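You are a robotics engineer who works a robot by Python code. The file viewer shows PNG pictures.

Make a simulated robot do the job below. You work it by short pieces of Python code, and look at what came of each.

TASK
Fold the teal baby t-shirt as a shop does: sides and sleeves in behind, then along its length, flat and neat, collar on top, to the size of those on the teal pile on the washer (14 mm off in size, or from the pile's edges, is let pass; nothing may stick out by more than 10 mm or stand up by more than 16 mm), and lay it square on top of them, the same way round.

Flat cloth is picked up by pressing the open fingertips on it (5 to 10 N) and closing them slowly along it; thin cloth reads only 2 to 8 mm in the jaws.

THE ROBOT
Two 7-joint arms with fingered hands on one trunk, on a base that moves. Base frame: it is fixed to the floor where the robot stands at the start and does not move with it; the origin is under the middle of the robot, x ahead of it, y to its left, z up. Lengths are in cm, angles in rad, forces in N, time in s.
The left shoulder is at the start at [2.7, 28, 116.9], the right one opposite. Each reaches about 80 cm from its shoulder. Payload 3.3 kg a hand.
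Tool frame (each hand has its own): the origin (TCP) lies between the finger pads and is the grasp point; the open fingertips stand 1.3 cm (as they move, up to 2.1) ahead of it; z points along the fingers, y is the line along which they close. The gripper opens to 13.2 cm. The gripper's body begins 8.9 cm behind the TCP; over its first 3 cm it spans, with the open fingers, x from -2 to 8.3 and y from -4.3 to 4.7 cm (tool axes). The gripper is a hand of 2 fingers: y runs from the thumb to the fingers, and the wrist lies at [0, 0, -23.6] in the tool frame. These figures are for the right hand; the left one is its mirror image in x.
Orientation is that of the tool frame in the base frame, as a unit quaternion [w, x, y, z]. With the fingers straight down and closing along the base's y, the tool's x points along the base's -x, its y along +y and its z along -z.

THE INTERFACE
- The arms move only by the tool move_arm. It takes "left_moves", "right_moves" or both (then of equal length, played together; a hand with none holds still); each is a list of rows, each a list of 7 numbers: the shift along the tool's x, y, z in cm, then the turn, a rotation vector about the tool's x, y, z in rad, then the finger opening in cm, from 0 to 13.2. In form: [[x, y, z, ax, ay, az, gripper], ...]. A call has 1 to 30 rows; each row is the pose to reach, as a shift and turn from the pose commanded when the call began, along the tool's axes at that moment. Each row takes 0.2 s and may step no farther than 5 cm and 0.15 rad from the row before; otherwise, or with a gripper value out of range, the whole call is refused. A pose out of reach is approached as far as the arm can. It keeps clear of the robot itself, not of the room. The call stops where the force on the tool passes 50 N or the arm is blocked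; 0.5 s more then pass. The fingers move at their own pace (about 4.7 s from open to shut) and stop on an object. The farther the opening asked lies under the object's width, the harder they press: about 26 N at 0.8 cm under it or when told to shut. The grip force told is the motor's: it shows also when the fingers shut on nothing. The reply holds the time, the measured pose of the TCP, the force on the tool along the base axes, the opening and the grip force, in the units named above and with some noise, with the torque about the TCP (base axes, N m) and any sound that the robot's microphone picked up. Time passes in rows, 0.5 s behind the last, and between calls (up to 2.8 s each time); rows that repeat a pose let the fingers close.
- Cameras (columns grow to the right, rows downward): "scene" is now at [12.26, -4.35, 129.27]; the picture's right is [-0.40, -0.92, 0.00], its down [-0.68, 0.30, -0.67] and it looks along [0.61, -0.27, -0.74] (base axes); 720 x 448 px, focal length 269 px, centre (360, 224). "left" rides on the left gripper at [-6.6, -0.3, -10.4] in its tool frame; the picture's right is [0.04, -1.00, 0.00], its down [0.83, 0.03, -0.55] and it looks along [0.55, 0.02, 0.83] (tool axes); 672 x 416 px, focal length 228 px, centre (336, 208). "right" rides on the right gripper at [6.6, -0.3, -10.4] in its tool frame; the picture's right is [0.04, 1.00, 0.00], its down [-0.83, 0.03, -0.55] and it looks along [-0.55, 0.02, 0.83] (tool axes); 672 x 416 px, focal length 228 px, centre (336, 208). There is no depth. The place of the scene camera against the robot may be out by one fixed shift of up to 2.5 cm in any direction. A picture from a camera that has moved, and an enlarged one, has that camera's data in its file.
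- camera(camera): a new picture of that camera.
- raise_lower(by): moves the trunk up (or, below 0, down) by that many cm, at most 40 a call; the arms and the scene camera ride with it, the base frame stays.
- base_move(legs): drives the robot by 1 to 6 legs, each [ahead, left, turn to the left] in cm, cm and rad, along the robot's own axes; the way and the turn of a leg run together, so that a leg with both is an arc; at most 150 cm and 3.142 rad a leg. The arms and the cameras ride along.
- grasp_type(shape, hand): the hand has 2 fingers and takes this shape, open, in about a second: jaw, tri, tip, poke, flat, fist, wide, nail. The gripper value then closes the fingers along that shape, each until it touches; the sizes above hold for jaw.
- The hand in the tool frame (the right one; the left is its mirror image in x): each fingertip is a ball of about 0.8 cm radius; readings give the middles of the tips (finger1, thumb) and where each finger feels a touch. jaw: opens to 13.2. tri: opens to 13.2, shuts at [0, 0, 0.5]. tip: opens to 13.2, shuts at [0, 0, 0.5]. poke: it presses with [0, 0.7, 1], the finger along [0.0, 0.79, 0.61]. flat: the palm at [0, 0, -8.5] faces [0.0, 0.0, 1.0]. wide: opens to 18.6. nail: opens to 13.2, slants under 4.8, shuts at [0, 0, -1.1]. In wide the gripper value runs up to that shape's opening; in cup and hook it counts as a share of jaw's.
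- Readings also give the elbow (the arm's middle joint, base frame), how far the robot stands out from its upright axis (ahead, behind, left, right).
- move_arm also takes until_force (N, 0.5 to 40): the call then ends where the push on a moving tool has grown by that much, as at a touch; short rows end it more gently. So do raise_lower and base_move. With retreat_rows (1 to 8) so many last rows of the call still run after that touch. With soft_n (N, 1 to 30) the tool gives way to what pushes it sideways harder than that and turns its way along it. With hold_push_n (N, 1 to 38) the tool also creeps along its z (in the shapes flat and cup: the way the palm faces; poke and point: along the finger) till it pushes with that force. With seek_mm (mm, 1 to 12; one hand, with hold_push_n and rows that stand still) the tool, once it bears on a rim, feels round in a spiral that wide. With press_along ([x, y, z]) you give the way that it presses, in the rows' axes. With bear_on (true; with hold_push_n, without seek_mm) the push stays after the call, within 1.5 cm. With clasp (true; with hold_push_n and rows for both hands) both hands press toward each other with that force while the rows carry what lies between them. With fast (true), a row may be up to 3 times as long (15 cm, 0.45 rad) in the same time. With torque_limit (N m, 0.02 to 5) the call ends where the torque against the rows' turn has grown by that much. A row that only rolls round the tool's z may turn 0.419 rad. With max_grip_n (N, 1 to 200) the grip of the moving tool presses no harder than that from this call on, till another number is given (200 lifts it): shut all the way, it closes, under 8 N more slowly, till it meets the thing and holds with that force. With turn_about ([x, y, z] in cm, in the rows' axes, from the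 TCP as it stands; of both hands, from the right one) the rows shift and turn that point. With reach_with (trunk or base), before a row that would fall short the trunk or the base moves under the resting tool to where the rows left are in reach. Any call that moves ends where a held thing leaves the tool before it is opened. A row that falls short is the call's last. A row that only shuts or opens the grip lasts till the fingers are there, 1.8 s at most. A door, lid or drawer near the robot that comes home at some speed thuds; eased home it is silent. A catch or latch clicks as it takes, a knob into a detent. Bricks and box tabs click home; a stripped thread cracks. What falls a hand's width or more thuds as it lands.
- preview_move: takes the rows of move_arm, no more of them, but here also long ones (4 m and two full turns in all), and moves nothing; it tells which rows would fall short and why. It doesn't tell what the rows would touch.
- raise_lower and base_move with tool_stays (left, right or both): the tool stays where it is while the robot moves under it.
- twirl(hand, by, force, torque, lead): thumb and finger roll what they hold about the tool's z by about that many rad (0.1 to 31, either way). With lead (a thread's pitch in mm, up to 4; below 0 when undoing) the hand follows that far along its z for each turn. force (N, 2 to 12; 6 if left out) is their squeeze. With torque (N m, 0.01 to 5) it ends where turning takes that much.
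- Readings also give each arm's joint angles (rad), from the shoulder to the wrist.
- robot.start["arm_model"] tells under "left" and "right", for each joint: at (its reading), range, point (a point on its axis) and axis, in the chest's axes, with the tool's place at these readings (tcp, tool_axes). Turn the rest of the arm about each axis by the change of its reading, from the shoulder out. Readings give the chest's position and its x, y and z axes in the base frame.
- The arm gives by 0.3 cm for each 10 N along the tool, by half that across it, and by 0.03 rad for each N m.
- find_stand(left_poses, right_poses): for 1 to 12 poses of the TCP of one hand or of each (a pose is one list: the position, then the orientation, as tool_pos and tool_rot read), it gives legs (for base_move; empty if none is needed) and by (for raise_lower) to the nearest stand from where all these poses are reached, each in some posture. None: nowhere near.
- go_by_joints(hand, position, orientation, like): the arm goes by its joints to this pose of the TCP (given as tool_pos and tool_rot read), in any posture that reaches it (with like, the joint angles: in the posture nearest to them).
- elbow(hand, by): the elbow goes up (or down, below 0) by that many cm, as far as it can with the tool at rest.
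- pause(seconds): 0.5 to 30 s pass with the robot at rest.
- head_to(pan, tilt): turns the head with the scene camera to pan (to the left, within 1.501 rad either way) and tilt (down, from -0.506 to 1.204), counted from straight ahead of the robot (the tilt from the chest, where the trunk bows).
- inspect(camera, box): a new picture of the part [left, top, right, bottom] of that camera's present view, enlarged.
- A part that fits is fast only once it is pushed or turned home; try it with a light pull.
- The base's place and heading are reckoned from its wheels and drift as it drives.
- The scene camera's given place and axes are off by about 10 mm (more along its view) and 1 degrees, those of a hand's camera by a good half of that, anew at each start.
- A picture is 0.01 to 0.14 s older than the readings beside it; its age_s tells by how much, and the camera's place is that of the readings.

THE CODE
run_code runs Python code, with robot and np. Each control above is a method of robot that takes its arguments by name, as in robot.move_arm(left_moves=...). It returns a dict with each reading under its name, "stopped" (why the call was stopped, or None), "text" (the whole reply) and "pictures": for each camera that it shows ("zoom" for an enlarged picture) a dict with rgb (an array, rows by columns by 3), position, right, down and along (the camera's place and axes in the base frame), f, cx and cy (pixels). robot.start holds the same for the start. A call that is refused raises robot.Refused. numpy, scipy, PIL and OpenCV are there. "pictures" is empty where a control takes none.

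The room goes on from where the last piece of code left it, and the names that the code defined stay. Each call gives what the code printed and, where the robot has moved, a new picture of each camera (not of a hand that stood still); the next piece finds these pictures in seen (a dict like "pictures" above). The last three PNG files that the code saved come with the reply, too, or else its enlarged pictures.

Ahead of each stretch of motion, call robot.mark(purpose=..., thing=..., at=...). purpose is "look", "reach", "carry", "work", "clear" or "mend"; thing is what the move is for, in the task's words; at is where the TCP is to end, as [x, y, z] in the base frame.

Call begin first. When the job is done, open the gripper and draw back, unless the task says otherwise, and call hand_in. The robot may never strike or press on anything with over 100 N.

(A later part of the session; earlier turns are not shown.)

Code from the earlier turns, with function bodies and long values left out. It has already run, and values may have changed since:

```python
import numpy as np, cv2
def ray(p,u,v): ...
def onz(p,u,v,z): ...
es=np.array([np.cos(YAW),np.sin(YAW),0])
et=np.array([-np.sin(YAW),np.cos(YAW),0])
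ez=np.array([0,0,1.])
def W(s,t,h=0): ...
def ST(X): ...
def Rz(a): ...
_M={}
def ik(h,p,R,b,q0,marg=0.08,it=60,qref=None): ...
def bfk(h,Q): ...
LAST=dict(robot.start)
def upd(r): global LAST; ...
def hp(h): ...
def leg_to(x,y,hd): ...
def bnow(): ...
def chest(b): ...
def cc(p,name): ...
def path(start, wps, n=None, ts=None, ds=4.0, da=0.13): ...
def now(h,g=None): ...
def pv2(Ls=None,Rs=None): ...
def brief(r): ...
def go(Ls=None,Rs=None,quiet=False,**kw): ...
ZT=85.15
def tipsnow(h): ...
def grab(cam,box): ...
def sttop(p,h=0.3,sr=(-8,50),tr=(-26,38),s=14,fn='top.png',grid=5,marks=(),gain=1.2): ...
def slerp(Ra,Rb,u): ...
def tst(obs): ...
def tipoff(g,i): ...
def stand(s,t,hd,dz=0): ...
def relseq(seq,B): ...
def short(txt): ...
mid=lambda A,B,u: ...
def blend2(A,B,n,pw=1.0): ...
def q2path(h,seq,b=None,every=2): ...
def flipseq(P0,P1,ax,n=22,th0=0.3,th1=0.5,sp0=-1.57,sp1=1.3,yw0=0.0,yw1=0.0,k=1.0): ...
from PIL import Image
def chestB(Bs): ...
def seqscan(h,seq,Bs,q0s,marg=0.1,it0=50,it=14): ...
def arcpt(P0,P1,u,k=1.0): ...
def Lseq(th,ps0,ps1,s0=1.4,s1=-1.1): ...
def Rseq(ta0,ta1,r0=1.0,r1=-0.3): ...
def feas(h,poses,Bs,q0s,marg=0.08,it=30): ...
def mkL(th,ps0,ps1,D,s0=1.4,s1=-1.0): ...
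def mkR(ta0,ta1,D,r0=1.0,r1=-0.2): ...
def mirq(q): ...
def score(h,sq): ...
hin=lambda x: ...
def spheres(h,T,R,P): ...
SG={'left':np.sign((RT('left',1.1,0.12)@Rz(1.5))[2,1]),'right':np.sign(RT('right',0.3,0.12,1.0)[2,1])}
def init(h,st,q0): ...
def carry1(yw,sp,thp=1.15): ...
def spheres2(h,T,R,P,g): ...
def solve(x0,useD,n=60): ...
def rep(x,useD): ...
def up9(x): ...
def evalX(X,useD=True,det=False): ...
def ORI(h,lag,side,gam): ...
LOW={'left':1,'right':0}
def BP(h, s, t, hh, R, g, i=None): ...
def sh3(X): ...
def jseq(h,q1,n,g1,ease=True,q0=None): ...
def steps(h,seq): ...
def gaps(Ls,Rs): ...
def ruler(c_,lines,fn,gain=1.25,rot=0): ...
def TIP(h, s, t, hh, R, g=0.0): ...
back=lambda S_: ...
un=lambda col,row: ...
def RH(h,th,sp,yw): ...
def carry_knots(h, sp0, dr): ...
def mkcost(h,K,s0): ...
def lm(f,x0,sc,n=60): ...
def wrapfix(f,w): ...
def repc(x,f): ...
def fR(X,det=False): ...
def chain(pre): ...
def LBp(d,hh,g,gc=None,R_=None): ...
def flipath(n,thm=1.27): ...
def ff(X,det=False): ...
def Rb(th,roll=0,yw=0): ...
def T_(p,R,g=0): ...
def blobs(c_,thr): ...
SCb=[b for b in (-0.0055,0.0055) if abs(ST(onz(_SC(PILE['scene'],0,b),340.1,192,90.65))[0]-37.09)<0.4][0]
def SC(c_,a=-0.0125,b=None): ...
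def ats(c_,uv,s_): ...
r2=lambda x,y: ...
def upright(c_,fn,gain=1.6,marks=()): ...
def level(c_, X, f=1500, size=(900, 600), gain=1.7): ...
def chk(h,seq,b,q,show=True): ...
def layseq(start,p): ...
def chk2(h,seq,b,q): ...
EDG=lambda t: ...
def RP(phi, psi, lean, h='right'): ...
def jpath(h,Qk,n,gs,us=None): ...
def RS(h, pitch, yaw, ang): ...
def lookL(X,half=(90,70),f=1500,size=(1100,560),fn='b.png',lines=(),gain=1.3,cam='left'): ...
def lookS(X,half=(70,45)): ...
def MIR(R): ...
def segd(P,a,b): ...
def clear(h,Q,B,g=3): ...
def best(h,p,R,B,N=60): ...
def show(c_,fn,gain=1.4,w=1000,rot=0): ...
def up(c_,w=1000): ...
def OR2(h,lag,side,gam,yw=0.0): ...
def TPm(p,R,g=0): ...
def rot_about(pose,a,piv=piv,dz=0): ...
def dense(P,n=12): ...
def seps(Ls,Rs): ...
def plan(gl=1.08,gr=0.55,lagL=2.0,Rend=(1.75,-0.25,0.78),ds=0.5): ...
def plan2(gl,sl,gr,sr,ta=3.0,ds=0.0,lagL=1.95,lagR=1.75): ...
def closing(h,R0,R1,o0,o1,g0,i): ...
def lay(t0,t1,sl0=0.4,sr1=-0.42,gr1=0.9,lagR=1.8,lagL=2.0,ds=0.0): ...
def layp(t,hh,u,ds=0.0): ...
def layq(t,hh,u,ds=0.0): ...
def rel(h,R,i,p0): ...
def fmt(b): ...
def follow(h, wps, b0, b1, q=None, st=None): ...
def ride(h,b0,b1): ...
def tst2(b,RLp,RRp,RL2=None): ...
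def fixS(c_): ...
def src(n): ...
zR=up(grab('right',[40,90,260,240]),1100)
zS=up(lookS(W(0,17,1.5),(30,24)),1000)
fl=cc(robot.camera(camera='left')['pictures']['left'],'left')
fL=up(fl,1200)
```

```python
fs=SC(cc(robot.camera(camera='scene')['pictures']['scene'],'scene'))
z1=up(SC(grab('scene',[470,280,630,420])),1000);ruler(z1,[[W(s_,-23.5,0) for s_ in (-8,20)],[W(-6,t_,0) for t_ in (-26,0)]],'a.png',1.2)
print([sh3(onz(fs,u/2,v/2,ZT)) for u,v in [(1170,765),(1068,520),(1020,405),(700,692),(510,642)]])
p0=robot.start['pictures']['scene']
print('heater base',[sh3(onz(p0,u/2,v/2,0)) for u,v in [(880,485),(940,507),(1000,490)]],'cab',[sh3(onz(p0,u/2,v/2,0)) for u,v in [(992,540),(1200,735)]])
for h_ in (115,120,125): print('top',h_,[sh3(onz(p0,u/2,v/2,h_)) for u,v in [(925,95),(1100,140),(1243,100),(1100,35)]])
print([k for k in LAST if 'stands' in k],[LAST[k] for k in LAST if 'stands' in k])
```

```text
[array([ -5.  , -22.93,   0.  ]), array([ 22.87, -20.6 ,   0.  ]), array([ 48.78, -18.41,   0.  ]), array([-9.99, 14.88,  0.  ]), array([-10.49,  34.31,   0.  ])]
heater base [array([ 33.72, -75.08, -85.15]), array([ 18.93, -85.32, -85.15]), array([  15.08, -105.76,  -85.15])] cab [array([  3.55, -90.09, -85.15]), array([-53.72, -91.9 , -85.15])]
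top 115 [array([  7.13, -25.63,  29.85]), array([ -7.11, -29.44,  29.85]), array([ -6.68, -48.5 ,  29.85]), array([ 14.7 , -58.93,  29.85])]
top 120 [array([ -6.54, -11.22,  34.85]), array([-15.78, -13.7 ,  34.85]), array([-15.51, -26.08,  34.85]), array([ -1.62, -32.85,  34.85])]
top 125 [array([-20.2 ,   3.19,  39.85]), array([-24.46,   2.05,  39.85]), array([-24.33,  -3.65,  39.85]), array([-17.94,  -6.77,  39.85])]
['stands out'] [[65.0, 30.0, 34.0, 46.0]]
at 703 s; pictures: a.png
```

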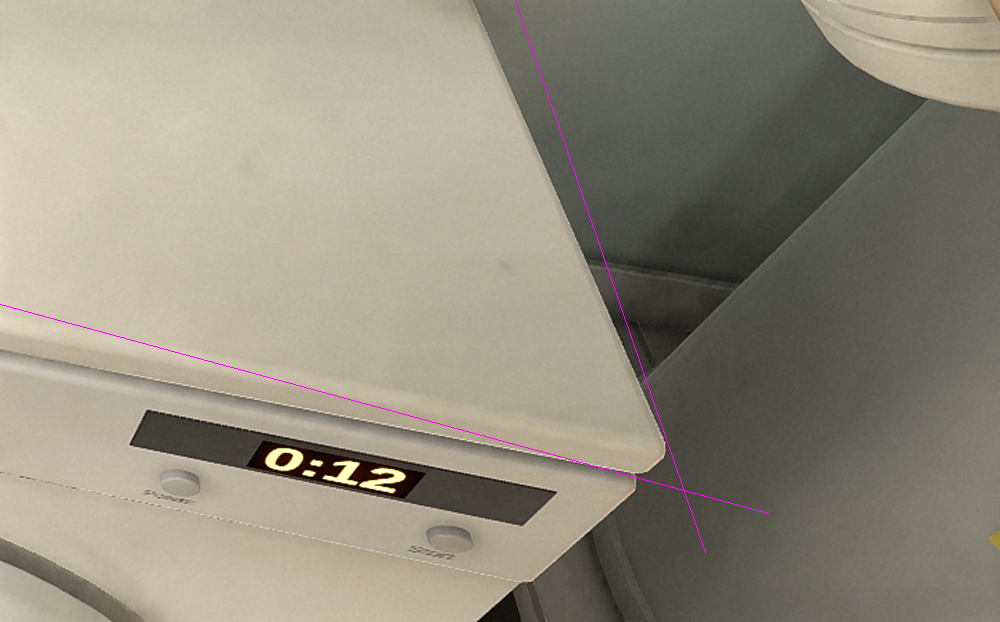

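```python
YW=0.085
eu=np.cos(YW)*es+np.sin(YW)*et;ev=np.cos(YW)*et-np.sin(YW)*es
def UV(u,v,h=0): return np.array([u*np.cos(YW)-v*np.sin(YW),u*np.sin(YW)+v*np.cos(YW),h])   # washer frame -> s,t,h
def uv3(X): d=np.array(X)-W(0,0,0);return np.array([d@eu,d@ev,d[2]]).round(2)
print('corner',uv3(W(-5,-22.93,0)),uv3(W(22.87,-20.6,0)),uv3(W(-7.28,12.19,0)),uv3(W(-9.27,33.96,0)))
def O3(h,lag,side,gam): return OR2(h,lag,side,gam,YW)
import itertools,time
t0=time.time()
for bs,bt,hd in [(-43,-22,0.5),(-43,-28,0.5),(-43,-28,0.75),(-43,-34,0.6),(-43,-34,0.85),(-47,-30,0.7)]:
    B=stand(bs,bt,hd);o=[]
    for h,u,oo in [('left',-1,(0.2,0.25,1.57)),('left',-1,(0.2,0.25,1.35)),('right',9,(0.4,0,0.5)),('right',9,(0.4,0,0.8)),('right',9,(0.6,0,0.6))]:
        p,R,_=BP(h,*UV(u,-24.3,0),O3(h,*oo),1.0);b_=best(h,p,R,B,N=30);o.append(None if b_ is None else (b_[0],b_[1].tolist()))
    print(bs,bt,hd);[print('   ',a) for a in o]
print(time.time()-t0,_M['left'][5].round(2).tolist(),_M['right'][5].round(2).tolist())
```

```text
corner [ -6.93 -22.42   0.  ] [ 21.04 -22.47   0.  ] [-6.22 12.76  0.  ] [-6.35 34.62  0.  ]
-43 -22 0.5
    None
    None
    (np.float64(3.0), [0.14, 0.29, 0.32, 1.78, -1.17, -0.31, -2.85])
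    (np.float64(2.1), [0.42, 0.98, -1.16, 2.0, 0.44, -0.41, -2.6])
    (np.float64(4.4), [0.14, 0.67, -0.2, 2.0, -0.66, -0.49, -2.63])
-43 -28 0.5
    (np.float64(-0.3), [0.82, -0.3, -2.08, 1.26, 1.27, -1.07, 0.82])
    None
    (np.float64(3.0), [0.23, 0.54, -0.25, 1.8, -0.65, -0.28, -2.68])
    (np.float64(2.1), [0.48, 0.78, -1.16, 1.93, 0.41, -0.52, -2.68])
    (np.float64(4.4), [0.27, 0.52, -0.34, 1.93, -0.61, -0.62, -2.7])
-43 -28 0.75
    None
    None
    (np.float64(3.0), [-0.04, 0.15, 0.59, 2.0, -1.2, -0.4, -2.83])
    (np.float64(2.1), [0.54, 1.06, -1.59, 2.12, 1.01, -0.56, -2.74])
    (np.float64(4.4), [-0.16, 0.68, -0.02, 2.19, -0.48, -0.63, -2.65])
-43 -34 0.6
    (np.float64(2.4), [1.18, -0.24, -2.35, 1.45, 0.96, -1.26, 1.44])
    None
    (np.float64(3.0), [0.65, 0.89, -1.16, 1.85, 0.04, -0.33, -2.34])
    (np.float64(2.1), [0.86, 0.74, -1.73, 1.89, 0.79, -0.7, -2.57])
    (np.float64(4.4), [1.54, 0.73, -2.33, 1.94, 0.37, -0.72, -1.94])
-43 -34 0.85
    (np.float64(1.6), [0.9, -0.3, -2.02, 1.26, 0.71, -0.85, 1.18])
    None
    (np.float64(3.0), [-0.22, 0.65, 0.0, 2.08, -0.37, -0.37, -2.64])
    (np.float64(2.1), [0.34, 0.94, -1.31, 2.11, 1.01, -0.63, -2.89])
    (np.float64(4.4), [0.47, 1.16, -1.16, 2.19, 0.32, -0.75, -2.46])
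-47 -30 0.7
    None
    None
    (np.float64(3.0), [0.06, 0.67, -0.09, 1.84, -0.55, -0.23, -2.61])
    (np.float64(2.1), [0.82, 1.0, -1.73, 1.94, 0.8, -0.59, -2.47])
    (np.float64(4.4), [0.12, 0.67, -0.17, 1.98, -0.54, -0.59, -2.63])
0.8330399990081787 [[-1.15, 2.97], [-0.4, 2.57], [-2.57, 2.57], [0.03, 2.51], [-1.47, 1.47], [-2.01, 2.01], [-3.0, 3.0]] [[-1.15, 2.97], [-0.4, 2.57], [-2.57, 2.57], [0.03, 2.51], [-1.47, 1.47], [-2.01, 2.01], [-3.0, 3.0]]
at 703 s; pictures: none, as the robot has not moved
```

```python
def scb(h,pose,B):
    b_=best(h,pose[0],pose[1],B,N=30);return '  - ' if b_ is None else '%4.1f'%b_[0]
PL=[BP('left',*UV(-2.5,-24.3,0),O3('left',0.15,0.3,g_),1.0) for g_ in (1.45,1.6,1.8)]
PR=[BP('right',*UV(8,-24.3,0),O3('right',0.45,0,0.6),1.0)]
ML=[TIP('left',*UV(-2.5,-7,15),O3('left',1.45,0.05,1.62))];MR=[TIP('right',*UV(9,-7,15),O3('right',1.25,-0.05,0.6))]
EL=[TIP('left',*UV(-2.5,8,3),O3('left',2.6,-0.1,1.62))];ER=[TIP('right',*UV(9,8,3),O3('right',2.0,-0.44,0.85))]
for bs in (-43,-49,-55):
  for bt in (-20,-26,-32,-38):
    for hd in (0.3,0.55,0.8):
        B=stand(bs,bt,hd)
        print(bs,bt,hd,'| pinch L',*[scb('left',p,B) for p in PL],'R',*[scb('right',p,B) for p in PR],'| apex',scb('left',ML[0],B),scb('right',MR[0],B),'| lay',scb('left',EL[0],B),scb('right',ER[0],B))
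```

```text
-43 -20 0.3 | pinch L   -    -  -3.5 R  3.2 | apex -5.0  6.7 | lay  2.3   - 
-43 -20 0.55 | pinch L   -    -    -  R  3.2 | apex  2.2  8.3 | lay  3.6   - 
-43 -20 0.8 | pinch L   -    -    -  R  3.2 | apex -1.8  5.7 | lay  4.9  5.6
-43 -26 0.3 | pinch L  1.4  1.7  2.8 R  3.2 | apex -1.5  2.2 | lay  5.3   - 
-43 -26 0.55 | pinch L   -    -   2.0 R  3.2 | apex  2.4  7.6 | lay  5.3   - 
-43 -26 0.8 | pinch L   -    -   0.4 R  3.2 | apex  2.8  6.9 | lay  5.3  2.2
-43 -32 0.3 | pinch L  2.6  3.0  2.1 R  3.2 | apex  3.7   -  | lay  4.3   - 
-43 -32 0.55 | pinch L  2.0  2.0  3.2 R  3.2 | apex  5.7  4.6 | lay  3.8   - 
-43 -32 0.8 | pinch L   -   1.9  3.2 R  3.2 | apex  7.9  7.7 | lay  5.3   - 
-43 -38 0.3 | pinch L  3.7  2.0  3.2 R  3.2 | apex  3.7   -  | lay  3.8   - 
-43 -38 0.55 | pinch L  3.7  2.8  3.2 R  3.2 | apex  8.5   -  | lay  5.3   - 
-43 -38 0.8 | pinch L  3.0  3.6  3.2 R  3.2 | apex 13.1  5.4 | lay  5.3   - 
-49 -20 0.3 | pinch L   -    -   2.9 R  3.2 | apex  2.2  6.3 | lay  5.3   - 
-49 -20 0.55 | pinch L   -    -    -  R  3.2 | apex  0.0  9.3 | lay  5.3   - 
-49 -20 0.8 | pinch L   -    -    -  R  3.2 | apex  2.7  7.4 | lay  5.3  7.4
-49 -26 0.3 | pinch L  2.2  3.4  3.2 R  3.2 | apex  3.7   -  | lay  5.3   - 
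-49 -26 0.55 | pinch L   -    -   2.7 R  3.2 | apex  5.6  8.0 | lay  5.3   - 
-49 -26 0.8 | pinch L   -    -    -  R  3.2 | apex  5.9  7.5 | lay  5.3   - 
-49 -32 0.3 | pinch L  3.7  3.6  3.2 R  3.2 | apex  8.1   -  | lay  3.4   - 
-49 -32 0.55 | pinch L   -   3.0  3.2 R  3.2 | apex  9.6  4.1 | lay  5.3   - 
-49 -32 0.8 | pinch L   -    -   2.2 R  3.2 | apex  8.4  6.4 | lay  5.3   - 
-49 -38 0.3 | pinch L  3.7  3.6  3.2 R  3.2 | apex  7.9   -  | lay  4.2   - 
-49 -38 0.55 | pinch L  3.7  3.6  3.2 R  3.2 | apex 13.1   -  | lay  5.3   - 
-49 -38 0.8 | pinch L   -   3.0  3.2 R  3.2 | apex 11.2  6.9 | lay  5.3   - 
-55 -20 0.3 | pinch L   -    -   2.0 R  3.2 | apex  5.2  2.6 | lay  5.3   - 
-55 -20 0.55 | pinch L   -    -    -  R  3.2 | apex  4.9  7.9 | lay  5.3   - 
-55 -20 0.8 | pinch L   -    -    -  R  3.2 | apex   -   6.9 | lay  3.7  7.8
-55 -26 0.3 | pinch L   -   2.8  3.2 R  3.2 | apex  7.9   -  | lay  5.3   - 
-55 -26 0.55 | pinch L   -    -    -  R  3.2 | apex  8.9  6.9 | lay  5.3   - 
-55 -26 0.8 | pinch L   -    -    -  R  3.2 | apex  3.6  6.0 | lay  5.3   - 
-55 -32 0.3 | pinch L  3.7  3.6  3.2 R  3.2 | apex 12.3   -  | lay  5.3   - 
-55 -32 0.55 | pinch L   -   2.0  3.2 R  3.2 | apex  8.9  3.0 | lay  5.3   - 
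-55 -32 0.8 | pinch L   -    -    -  R  3.2 | apex  5.3  7.5 | lay  5.3   - 
-55 -38 0.3 | pinch L  3.7  3.6  3.2 R  3.2 | apex 12.6   -  | lay  5.3   - 
-55 -38 0.55 | pinch L  3.1  3.6  3.2 R  3.2 | apex 11.9   -  | lay  5.3   - 
-55 -38 0.8 | pinch L   -    -    -  R  3.2 | apex  8.3  6.4 | lay  5.3   -
at 703 s; pictures: none, as the robot has not moved
```

```python
RL0=RS('left',0.8,-0.1,0)
Ls=[T_((-0.1,22.7,h_),RL0,g_) for h_,g_ in [(3.45,1.5),(3.5,2.4),(3.5,3.2),(3.4,3.4),(3.1,3.4),(2.8,3.4),(2.5,3.4),(2.2,3.4),(2.0,3.4),(1.8,3.4),(1.6,3.4),(1.4,3.4)]]
print(short(pv2(Ls)))
robot.mark(purpose='mend',thing='teal baby t-shirt (slide it to the right edge)',at=[float(x) for x in W(4.3,-17.5,1.8)])
r=go(Ls,None,until_force=3.5);print([sh3(x) for x in tipsnow('left')])
fl=cc(robot.camera(camera='left')['pictures']['left'],'left');sttop(fl,h=1.5,sr=(-13,12),tr=(10,37),s=30,grid=2,fn='a.png')
```

```text
every row is in reach
t=706.4 stopped=stopped in row 12 (left hand): the force on the tool changed by as much as was asked; the commanded pose now lies on the row's line, as far along as the tool got
L st=[-0.41 22.7 ] h=2.04 F=[1.6, 0.9, 0.3] w=3.55 g=0.0 q=[0.56, -0.07, -0.46, 1.72, -0.98, -1.33, 2.58] tips=[[0.04, 2.53, 0.5], [0.01, -2.64, 0.32]]
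R st=[15.29 12.94] h=2.72 F=[-0.4, 0.1, 0.7] w=6.04 g=0.0 q=[1.4, 0.46, -2.26, 0.72, 0.52, 0.86, -2.85] tips=[[-0.05, 3.79, 0.54], [0.02, -3.77, 0.44]]
left joints allow a turn about the tool's z of: [6.283, -0.698]
stops so far: 1
stopped in row 12 (left hand): the force on the tool changed by as much as was asked; the commanded pose now lies on the row's line, as far along as the tool got
[array([ 0.16, 25.19,  1.66]), array([-0.47, 20.05,  1.8 ])]
at 706 s; pictures: scene, left, a.png
```

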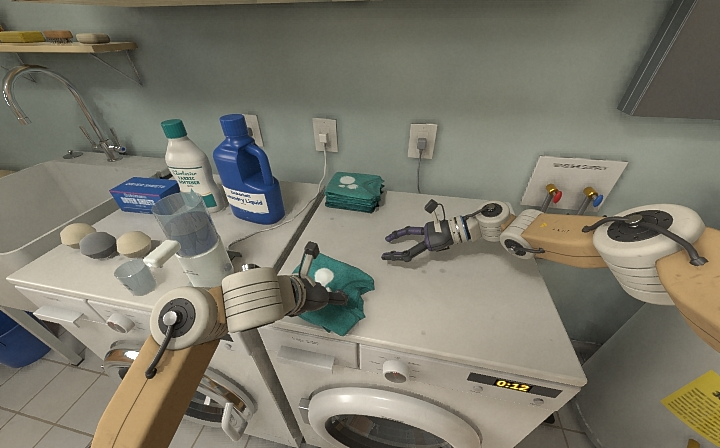

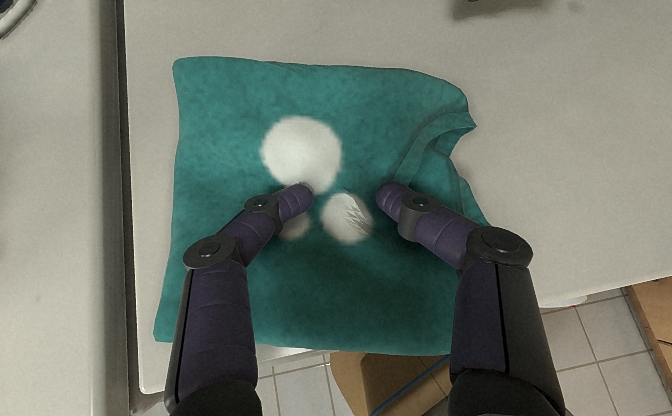

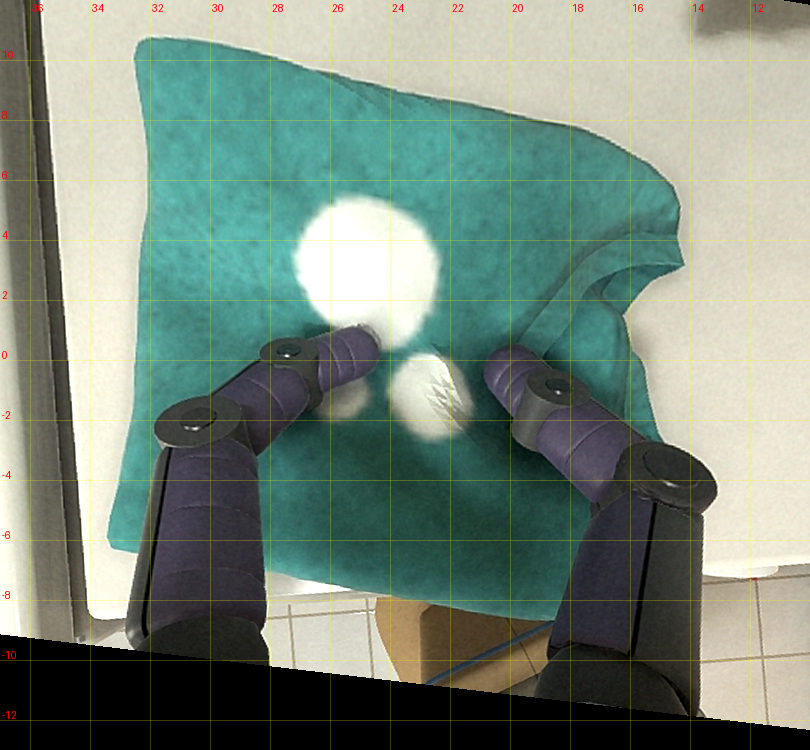

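```python
def pre(pose,Bn,B0=None):
    # pose wanted after the base has gone B0->Bn (hands riding): where it must be before
    B0=bnow() if B0 is None else B0;Rr=Rz(B0[2]-Bn[2]);o0=np.array([B0[0],B0[1],0]);o1=np.array([Bn[0],Bn[1],0])
    return (o0+Rr@(pose[0]-o1),Rr@pose[1],pose[2])
B1=stand(-43,-34,0.62)
LT=T_((4.0,-16.3,1.52),RS('left',0.8,0.09,0),3.5);RT_=BP('right',*UV(8.5,-27.5,5.0),O3('right',0.55,-0.5,0.45),4.0)
Lp=pre(LT,B1);Rp=pre(RT_,B1);print(sh3(Lp[0]),sh3(Rp[0]))
n=12
Ls=path(now('left',3.5),[T_((-0.15,22.62,1.55),RL0,3.5),T_((0.1,22.2,1.52),RL0,3.5),Lp],n=n,ts=[0.2,0.35,1])
Rs=path(now('right'),[(hp('right')[0]+2.5*ez+1.5*es-3.5*et,slerp(hp('right')[1],Rp[1],0.25),5.5),Rp],n=n,ts=[0.3,1])
ok=short(pv2(Ls,Rs));print(ok,steps('left',Ls),steps('right',Rs),gaps(Ls,Rs)[0].min(),gaps(Ls,Rs)[1]['right'].min(),q2path('left',Ls)[-1].round(2),q2path('right',Rs)[-1].round(2))
print([sh3(Rp[0]+Rp[1]@tipoff(4,i)) for i in (0,1)],leg_to(*B1[:3]))
```

```text
[ 3.29 15.01  1.84] [8.01 4.95 7.18]
every row is in reach (np.float64(1.57), np.float64(0.014)) (np.float64(1.96), np.float64(0.098)) 6.8 1.8 [ 0.79 -0.14 -0.95  1.46 -0.52 -1.31  2.71] [ 1.46  1.04 -2.26  2.02  0.56 -0.27 -2.6 ]
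[array([9.54, 4.11, 5.  ]), array([6.84, 6.67, 9.19])] [-15.219700047040192, -31.821137918042645, 0.08199999999999996]
at 706 s; pictures: scene
```

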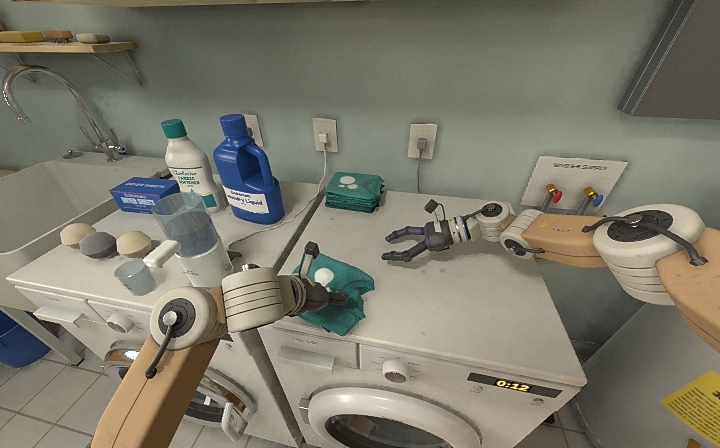

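```python
r=go(Ls,Rs);print([sh3(x) for x in tipsnow('left')])
fl=cc(robot.camera(camera='left')['pictures']['left'],'left');sttop(fl,h=1.5,sr=(-10,16),tr=(2,30),s=30,grid=2,fn='a.png')
```

```text
t=710.0 stopped=None
L st=[ 3.23 15.1 ] h=1.96 F=[0.9, 1.1, 1.1] w=3.40 g=0.0 q=[0.76, -0.14, -0.93, 1.5, -0.45, -1.34, 2.62] tips=[[0.04, 2.53, 0.5], [-0.06, -2.62, 0.45]]
R st=[7.97 4.84] h=7.18 F=[-0.3, 0.3, 0.7] w=3.78 g=0.0 q=[1.42, 1.07, -2.18, 2.04, 0.51, -0.27, -2.62] tips=[[0.11, 2.76, 0.56], [-0.07, -2.96, 0.42]]
left joints allow a turn about the tool's z of: [4.538, -0.698]
right joints allow a turn about the tool's z of: [5.585, -0.349]
stops so far: 1
[array([ 3.54, 17.63,  1.58]), array([ 3.6 , 12.48,  1.67])]
at 710 s; pictures: scene, right, left, a.png
```

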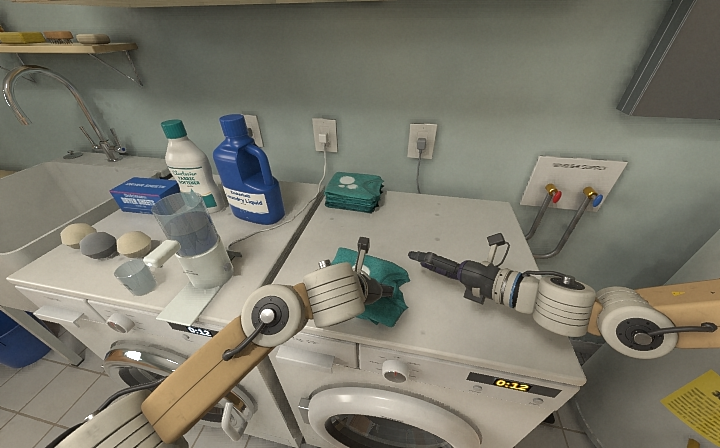

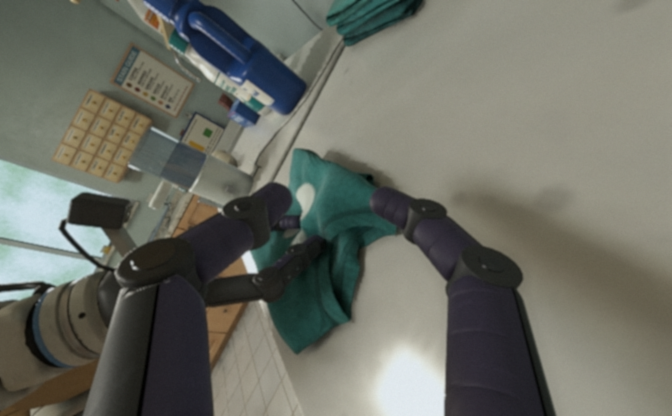

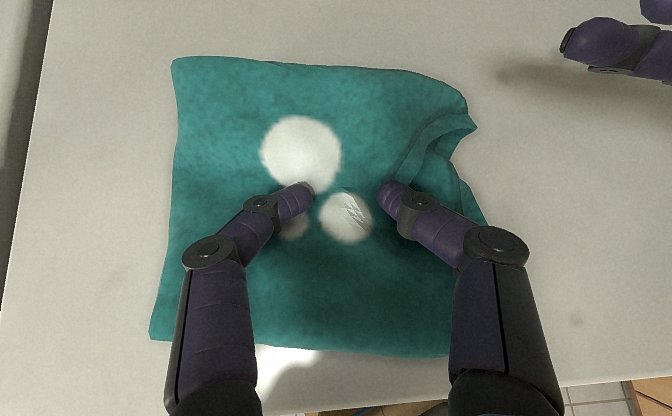

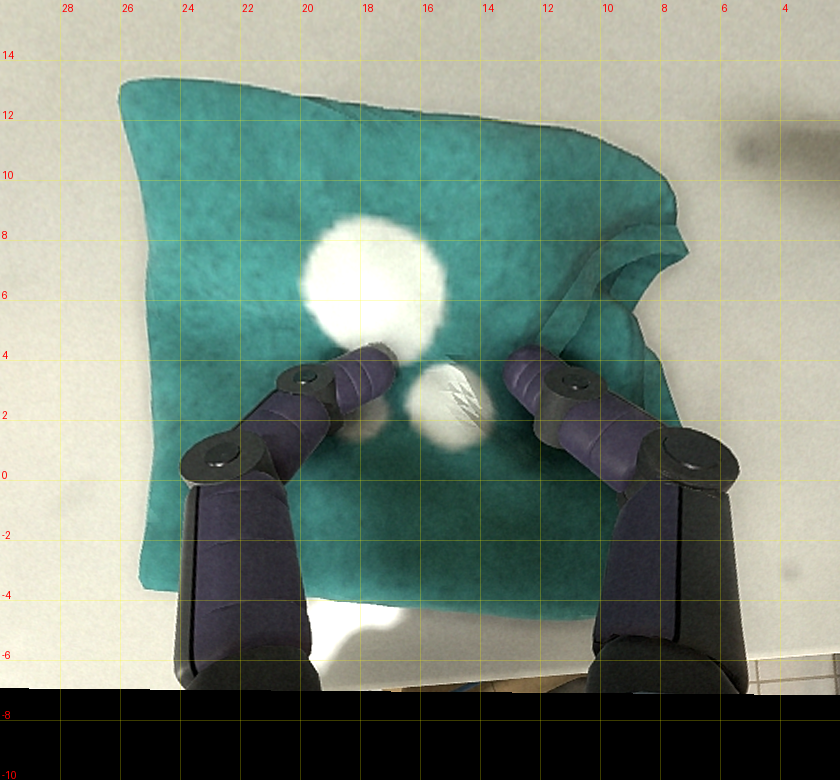

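```python
el=pre((np.array(LAST['right_elbow']),np.eye(3),0),bnow(),B1)[0];print('right elbow after',sh3(el),LAST['stands out'])
if ST(el)[1]>-72:
    r=upd(robot.base_move(legs=[leg_to(*B1[:3])]));brief(r);print(bnow(),[uv3(x) for x in tipsnow('left')],[uv3(x) for x in tipsnow('right')])
    fl=cc(robot.camera(camera='left')['pictures']['left'],'left')
    sttop(fl,h=0.3,sr=(-10,16),tr=(-32,-2),s=30,grid=2,fn='a.png',marks=[[UV(-6.3,0)[:2],UV(-6.3,-22.45)[:2],UV(15,-22.45)[:2]]])
    zS=up(lookS(W(4,-17,1),(60,50)),1100);ruler(zS,[[W(*UV(-6.3,0)),W(*UV(-6.3,-22.45)),W(*UV(25,-22.45))]],'c.png',1.3)
```

```text
right elbow after [ -0.61 -69.87  27.25] [52.0, 30.0, 34.0, 60.0]
t=716.7 stopped=stopped in leg 1: the robot was blocked (the scanner: something stands in an arm's way); the commanded pose is now the measured one
L st=[  3.33 -11.77] h=1.97 F=[1.0, 0.7, 1.2] w=3.27 g=0.0 q=[0.76, -0.14, -0.93, 1.5, -0.45, -1.34, 2.62] tips=[[0.0, 2.53, 0.59], [-0.06, -2.62, 0.45]]
R st=[  8.86 -21.62] h=7.13 F=[-0.3, 0.3, 0.7] w=3.78 g=0.1 q=[1.42, 1.07, -2.18, 2.04, 0.52, -0.27, -2.62] tips=[[0.11, 2.76, 0.56], [-0.07, -2.96, 0.42]]
stops so far: 2
stopped in leg 1: the robot was blocked (the scanner: something stands in an arm's way); the commanded pose is now the measured one
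(4.92, -50.08, 0.612, 0.0799999999999983) [array([ 2.74, -9.48,  1.56]), array([  2.67, -14.63,   1.68])] [array([  8.63, -23.1 ,   4.98]), array([  5.7 , -20.56,   9.2 ])]
at 717 s; pictures: scene, right, left, a.png, c.png
```

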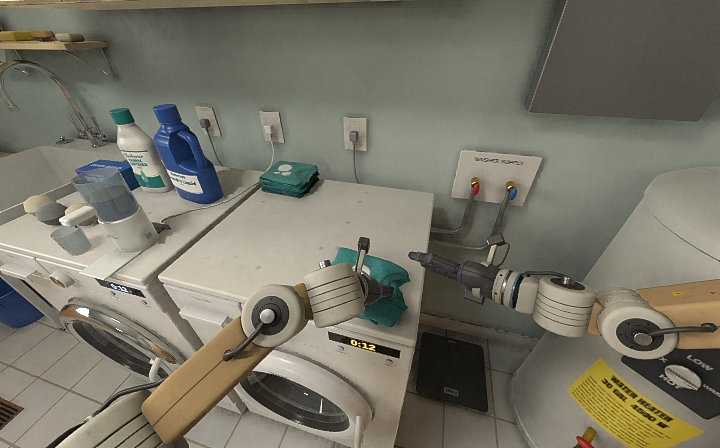

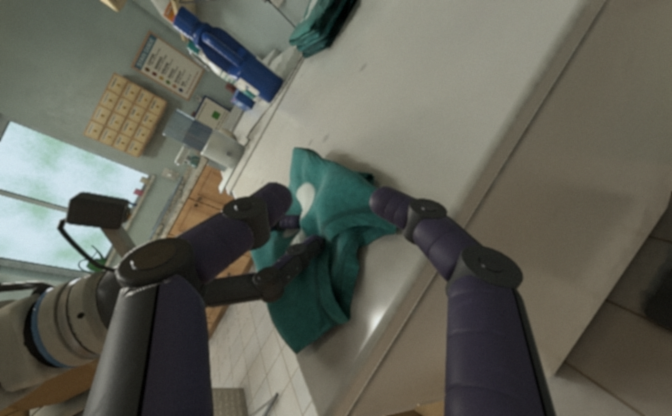

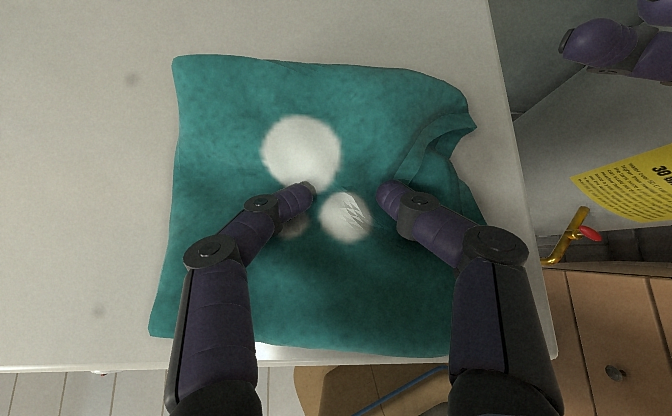

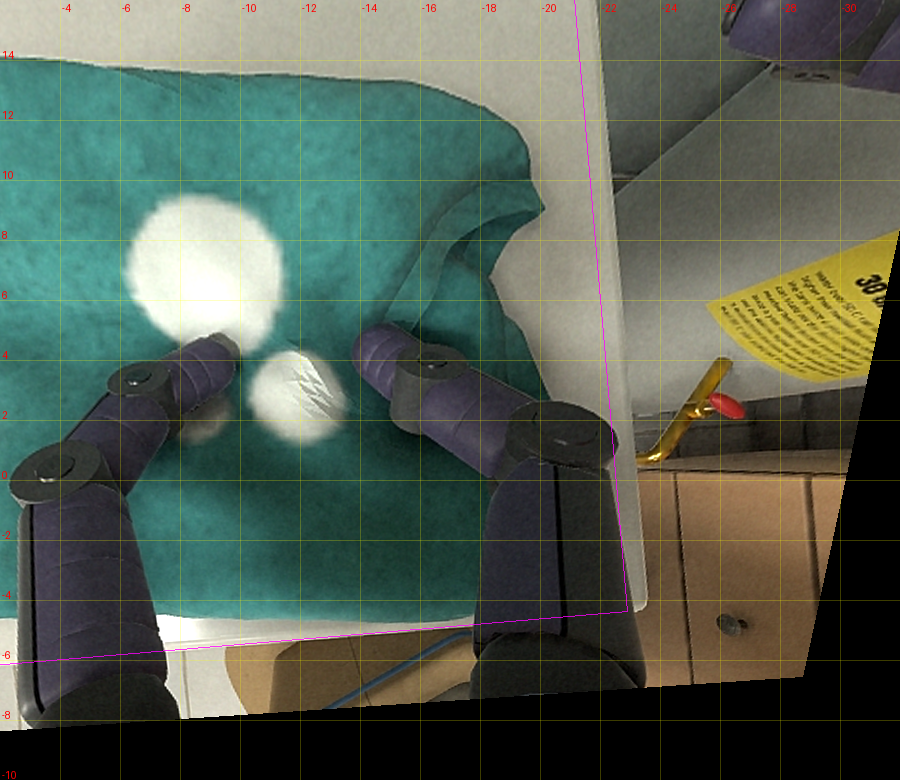

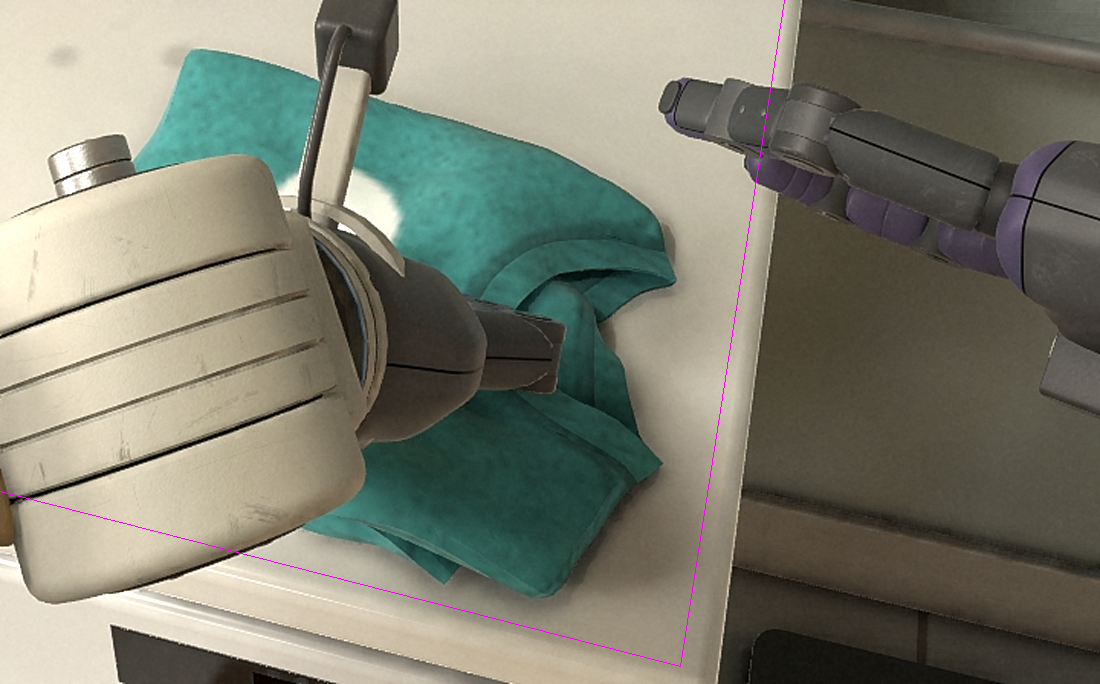

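```python
fs2=SC(cc(robot.camera(camera='scene')['pictures']['scene'],'scene'))
z2=up(SC(grab('scene',[480,150,720,448])),800);ruler(z2,[],'a.png',1.5)
def ln(c_,u,v):
    o,d=ray(c_,u,v);o2=ST(o);d2=np.array([d@es,d@et]);d2/=np.linalg.norm(d2);return o2,d2
Ls_=[(ln(p0,866/2,360/2),-1),(ln(p0,915/2,150/2),-1),(ln(p0,1180/2,250/2),1),(ln(p0,1225/2,160/2),1),(ln(fs,1400/2,420/2),-1),(ln(fs,1180/2,670/2),-1),(ln(fs2,600,262),-1),(ln(fs2,530,352),-1)]
A=[];b=[]
for (o,d),sg in Ls_:
    nrm=np.array([-d[1],d[0]]);A.append([nrm[0],nrm[1],-sg]);b.append(nrm@o);print(o.round(1),np.arctan2(d[1],d[0]).round(3))
x=np.linalg.lstsq(np.array(A),np.array(b),rcond=None)[0];print(x,np.array(A)@x-b)
print('floor',[sh3(onz(fs2,u,v,0)) for u,v in [(511,385),(520,415),(545,440)]],'elbow',sh3(LAST['right_elbow']))
```

```text
[-31.9  15.5] -0.825
[-31.9  15.5] -0.817
[-31.9  15.5] -1.231
[-31.9  15.5] -1.216
[-33.3   5.1] -0.69
[-33.3   5.1] -0.696
[-32.4 -24.7] -0.517
[-32.4 -24.7] -0.505
[ 33.47870412 -89.17568437  25.785448  ] [ 2.7777238   1.84588213  0.96274795 -0.90712451 -4.39761701 -3.73794473
  2.30673119  1.26084805]
floor [array([ 40.6 , -66.6 , -85.15]), array([ 29.36, -69.48, -85.15]), array([ 23.67, -77.89, -85.15])] elbow [ -1.18 -65.35  27.25]
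at 717 s; pictures: a.png
```

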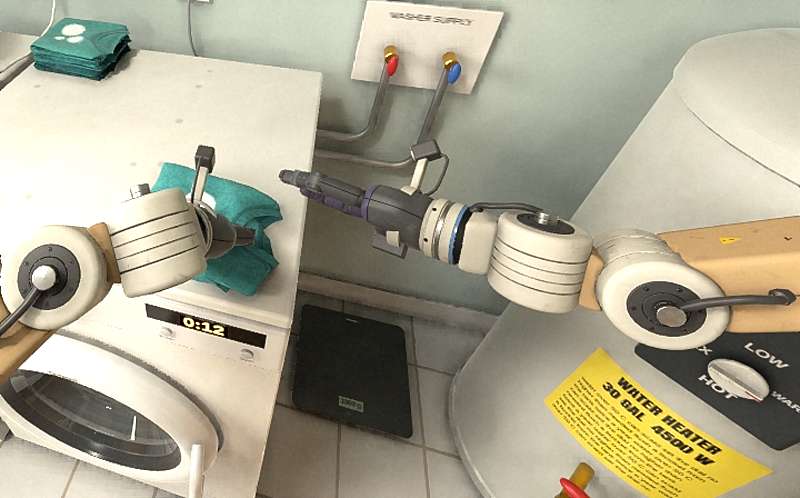

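```python
p0c=dict(p0)
print('dial',tst([(p0,1052/2,288/2),(z2,738,380)]))
print('label TL',tst([(p0,966/2,332/2),(z2,600,348)]),'TR',tst([(p0,1062/2,339/2),(z2,790,472)]),'panel BL',tst([(p0,992/2,314/2),(z2,635,350)]))
print('valve',tst([(p0,975/2,423/2),(z2,583,467)]))
print(SCb, bnow(), ST(np.r_[bnow()[:2],0]))
print('edge L',[uv3(onz(fl,u,v,ZT-0.4)) for u,v in [(489,10),(520,170),(557,355)]],'front',[uv3(onz(fl,u,v,ZT-0.6)) for u,v in [(20,371),(400,366)]])
print('edge S',[uv3(onz(zS,u,v,ZT-0.4)) for u,v in [(798,20),(760,330),(722,660)]])
zR=up(grab('right',[230,130,460,390]),900);ruler(zR,[],'b.png',1.6)
fL=up(fl,1344)
print('far neck',uv3(onz(fl,477,127,ZT+0.3)),uv3(onz(zS,676,283,ZT+0.3)),'far corner',uv3(onz(fl,464,95,ZT+0.4)),uv3(onz(zS,660,220,ZT+0.4)),'near neck',uv3(onz(zS,662,464,ZT+0.3)),'near sh',uv3(onz(zS,545,596,ZT+0.6)),'near hem',uv3(onz(zS,446,583,ZT+0.2)))
```

```text
dial (array([ 10.27, -70.02,  -5.03]), array([1.5, 1.5]))
label TL (array([ 18.7 , -65.09, -17.5 ]), array([1.52, 1.52])) TR (array([ 10.53, -82.94, -19.68]), array([1.24, 1.24])) panel BL (array([ 15.67, -65.68, -11.9 ]), array([1.51, 1.51]))
valve (array([ 11.4 , -69.67, -37.36]), array([1.43, 1.43]))
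-0.0055 (4.92, -50.08, 0.612, 0.0799999999999983) [-43.06530579 -29.44516195]
edge L [array([ 17.34, -23.67,  -0.4 ]), array([  4.51, -23.62,  -0.4 ]), array([ -6.42, -23.64,  -0.4 ])] front [array([-6.65,  7.53, -0.6 ]), array([ -6.87, -14.89,  -0.6 ])]
edge S [array([ 21.63, -23.11,  -0.4 ]), array([  6.1 , -23.31,  -0.4 ]), array([ -5.56, -23.53,  -0.4 ])]
far neck [  7.31 -20.86   0.3 ] [  6.69 -20.48   0.3 ] far corner [  9.6  -20.29   0.4 ] [  9.18 -19.59   0.4 ] near neck [ -0.29 -21.06   0.3 ] near sh [ -5.62 -18.62   0.6 ] near hem [ -5.74 -15.87   0.2 ]
at 717 s; pictures: b.png
```

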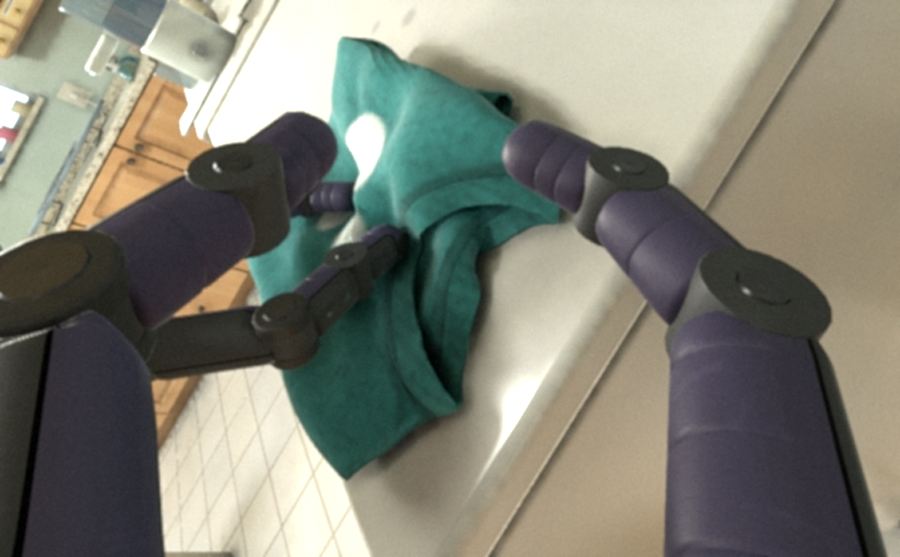

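```python
def heat(Q,B,h='right'):
    c,Cx=chest(B);T,R,P,A=bfk(h,np.atleast_2d(Q));P=c+P@Cx.T
    pts=np.stack([P[:,3],P[:,4],P[:,3]*.5+P[:,4]*.5,P[:,3]*.5+P[:,1]*.5,P[:,5]],1);d=pts-W(33,-85,0)
    return (np.hypot(d[...,0],d[...,1])-27-7).min(1).round(1)
print('now',heat(LAST['right_joint angles'],bnow()))
B=bnow();qL=np.array(LAST['left_joint angles']);qR=np.array(LAST['right_joint angles'])
for gam in (1.6,1.75,1.9):
  for side in (0.3,0.55):
    for lag in (-0.1,0.3):
        p,R,_=BP('left',*UV(-3.8,-25.2,-0.2),O3('left',lag,side,gam),1.5);q,e,P=ik('left',p,R,B,qL,marg=0.08,it=80)
        print(gam,side,lag,round(e,2),q.round(2),[x.round(1)[0] for x in clear('left',q,B)][2],scb('left',(p,R),B))
for gam in (0.5,0.75,0.95):
  for lag in (0.2,0.5):
        p,R,_=BP('right',*UV(8.6,-25.2,-0.3),O3('right',lag,-0.15,gam),2.0);q,e,P=ik('right',p,R,B,qR,marg=0.08,it=80)
        print('R',gam,lag,round(e,2),q.round(2),heat(q,B),sh3(P[3]) if 0 else '')
```

```text
now [5.]
1.6 0.3 -0.1 0.77 [ 0.49 -0.32 -1.73  1.32  1.18 -0.77  0.1 ] -8.6   - 
1.6 0.3 0.3 0.02 [ 1.08 -0.32 -2.32  1.45  1.03 -1.25  1.37] -2.2  0.6
1.6 0.55 -0.1 0.03 [ 1.06 -0.32 -1.74  1.48 -0.29 -1.44  1.72] -1.3  1.7
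1.6 0.55 0.3 0.0 [ 1.29 -0.22 -1.92  1.63 -0.34 -1.19  2.38] 0.8  3.8
1.75 0.3 -0.1 0.03 [ 1.21 -0.32 -2.31  1.53  0.7  -1.3   1.35] -1.9  1.0
1.75 0.3 0.3 0.02 [ 1.25 -0.32 -2.49  1.52  0.92 -1.18  1.71] -0.5  2.0
1.75 0.55 -0.1 0.03 [ 1.24 -0.3  -1.8   1.54 -0.65 -1.24  2.2 ] -0.1  2.9
1.75 0.55 0.3 0.0 [ 1.4  -0.18 -2.12  1.68 -0.02 -1.05  2.33] 2.3  5.0
1.9 0.3 -0.1 0.01 [ 1.43 -0.32 -2.41  1.63  0.43 -1.19  1.81] 0.2  2.0
1.9 0.3 0.3 0.02 [ 1.21 -0.21 -2.47  1.51  0.98 -0.92  1.63] 1.6  2.4
1.9 0.55 -0.1 0.0 [ 1.36 -0.23 -1.92  1.63 -0.46 -1.08  2.19] 1.8  4.8
1.9 0.55 0.3 0.03 [ 1.41 -0.12 -2.24  1.68  0.28 -0.9   2.16] 4.0  4.3
R 0.5 0.2 0.0 [ 1.05  0.96 -2.14  1.72  0.92 -0.04 -2.23] [6.9] 
R 0.5 0.5 0.0 [ 1.31  1.03 -2.19  1.95  0.53 -0.31 -2.3 ] [5.4] 
R 0.75 0.2 0.0 [ 0.89  0.83 -2.1   1.77  1.2  -0.3  -2.46] [9.1] 
R 0.75 0.5 0.0 [ 1.07  0.89 -2.14  1.98  0.97 -0.58 -2.64] [7.3] 
R 0.95 0.2 0.0 [ 0.71  0.69 -1.93  1.73  1.39 -0.4  -2.69] [12.6] 
R 0.95 0.5 0.35 [ 0.93  0.7  -2.13  1.89  1.39 -0.68 -2.92] [10.7]
at 717 s; pictures: none, as the robot has not moved
```

```python
def U(u,v,h): return tuple(UV(u,v,h))
n=10;pL,RL_,_=now('left')
Ls=path((pL,RL_,3.4),[(pL-6.6*ev+0.2*eu-0.05*ez,RL_,3.4)],n=n)
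RR0=O3('right',0.25,-0.1,0.7)
Rs=path(now('right',4.0),[BP('right',*U(8.4,-29.5,2.5),slerp(hp('right')[1],RR0,0.6),4.0),BP('right',*U(7.0,-30.5,-2.2),RR0,4.0)],n=n)
ok=short(pv2(Ls,Rs));Q=q2path('right',Rs);print(ok,steps('right',Rs),gaps(Ls,Rs)[0].min(),heat(Q,bnow()),q2path('left',Ls)[-1].round(2),clear('left',q2path('left',Ls),bnow())[2].round(1))
if ok=='every row is in reach' and heat(Q,bnow()).min()>3.5:
    r=go(Ls,Rs);print([uv3(x) for x in tipsnow('left')],[uv3(x) for x in tipsnow('right')],sh3(LAST['right_elbow']))
    zR=up(grab('right',[200,100,470,400]),900);ruler(zR,[],'b.png',1.6)
    zS=up(lookS(W(4,-22,1),(50,44)),1100);ruler(zS,[],'c.png',1.3)
    fl=cc(robot.camera(camera='left')['pictures']['left'],'left');zL=up(grab('left',[380,30,640,380]),700);ruler(zL,[],'a.png',1.4)
```

```text
[('left', '8, 9, 10', " meet the robot's body")] (np.float64(1.53), np.float64(0.056)) 7.1 [5.1 5.2 5.3 5.5 5.6 5.8 6.  6.3 6.8 7.4] [ 0.83 -0.26 -1.11  1.35 -0.33 -1.33  2.69] [2.7 2.5 2.4 2.2 2.  1.8 1.7 1.4 1.2 1. ]
at 717 s; pictures: scene
```

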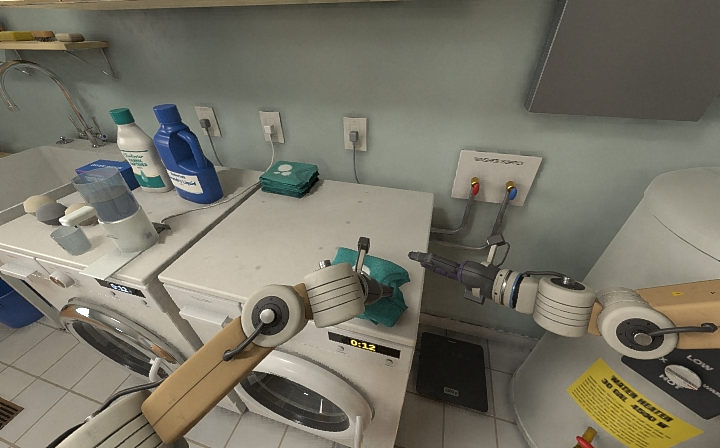

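```python
def chain(h,keys,B,q,st=None,n=5):
    E=[];Q=[];cur=keys[0] if st is None else st
    for k in keys:
        for p,R,g in path(cur,[k],n=n):
            q,e,P=ik(h,p,R,B,q,marg=0.08,it=30);E.append(e);Q.append(q)
        cur=k
    return np.array(E),np.array(Q)
def drive(h,pose,B0,B1_,q,n=6):
    E=[];Q=[]
    for i in range(1,n+1):
        b=tuple(np.array(B0)+(np.array(B1_)-np.array(B0))*i/n);q,e,P=ik(h,pose[0],pose[1],b,q,marg=0.08,it=30);E.append(e);Q.append(q)
    return np.array(E),np.array(Q)
def rep(h,E,Q,B): return '%s e%.1f q2 %.2f db %.1f'%(h[0],E.max(),Q[:,1].min(),clear(h,Q,B)[2].min())+(' heat %.1f'%heat(Q,B).min() if h=='right' else '')
qL=np.array(LAST['left_joint angles']);qR=np.array(LAST['right_joint angles'])
kL=[Ls[-1],BP('left',*U(-3,-25,-0.2),O3('left',0.15,0.42,1.62),1.5),TIP('left',*U(-3.5,-17,8),O3('left',0.85,0.15,1.65)),TIP('left',*U(-3.5,-9,14),O3('left',1.4,0.05,1.64))]
kR=[Rs[-1],BP('right',*U(8.6,-25,-0.3),O3('right',0.25,-0.1,0.65),1.5),TIP('right',*U(8.8,-17,8),O3('right',0.85,-0.05,0.6)),TIP('right',*U(8.8,-9,14),O3('right',1.2,-0.05,0.6))]
for bs,bt,hd in [(-45,-29.5,0.45),(-45,-29.5,0.36),(-44,-31,0.45),(-44,-31,0.36),(-47,-31,0.45),(-44,-27,0.3),(-43,-33,0.5)]:
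    B=stand(bs,bt,hd,bnow()[3]);o=[]
    for h,k,q in (('left',kL,qL),('right',kR,qR)):
        E0,Q0=drive(h,now(h),bnow(),B,q);E,Q=chain(h,k,B,Q0[-1],now(h));o.append(rep(h,np.r_[E0,E],Q,B)+str(E[4::5].round(1)))
    print(bs,bt,hd,o)
```

```text
-45 -29.5 0.45 ['l e10.2 q2 -0.27 db 1.3[ 0.   0.   5.2 10.2]', 'r e0.0 q2 -0.09 db 5.5 heat 9.5[0. 0. 0. 0.]']
-45 -29.5 0.36 ['l e11.6 q2 -0.20 db 0.8[ 0.   0.   5.6 11.6]', 'r e0.0 q2 -0.23 db 3.4 heat 11.3[0. 0. 0. 0.]']
-44 -31 0.45 ['l e11.1 q2 -0.24 db 0.9[ 0.   0.   6.1 11.1]', 'r e0.0 q2 -0.14 db 4.7 heat 8.1[0. 0. 0. 0.]']
-44 -31 0.36 ['l e12.5 q2 -0.17 db 0.3[ 0.   0.   6.6 12.5]', 'r e0.0 q2 -0.29 db 2.6 heat 9.9[0. 0. 0. 0.]']
-47 -31 0.45 ['l e9.2 q2 -0.23 db 3.2[0.  0.  5.2 9.2]', 'r e0.0 q2 -0.16 db 4.5 heat 10.8[0. 0. 0. 0.]']
-44 -27 0.3 ['l e12.5 q2 -0.23 db -1.2[ 0.   0.   5.1 12.5]', 'r e0.0 q2 -0.21 db 3.6 heat 12.5[0. 0. 0. 0.]']
-43 -33 0.5 ['l e11.1 q2 -0.24 db 0.9[ 0.   0.   7.  11.1]', 'r e0.0 q2 -0.15 db 4.7 heat 5.7[0. 0. 0. 0.]']
at 717 s; pictures: none, as the robot has not moved
```

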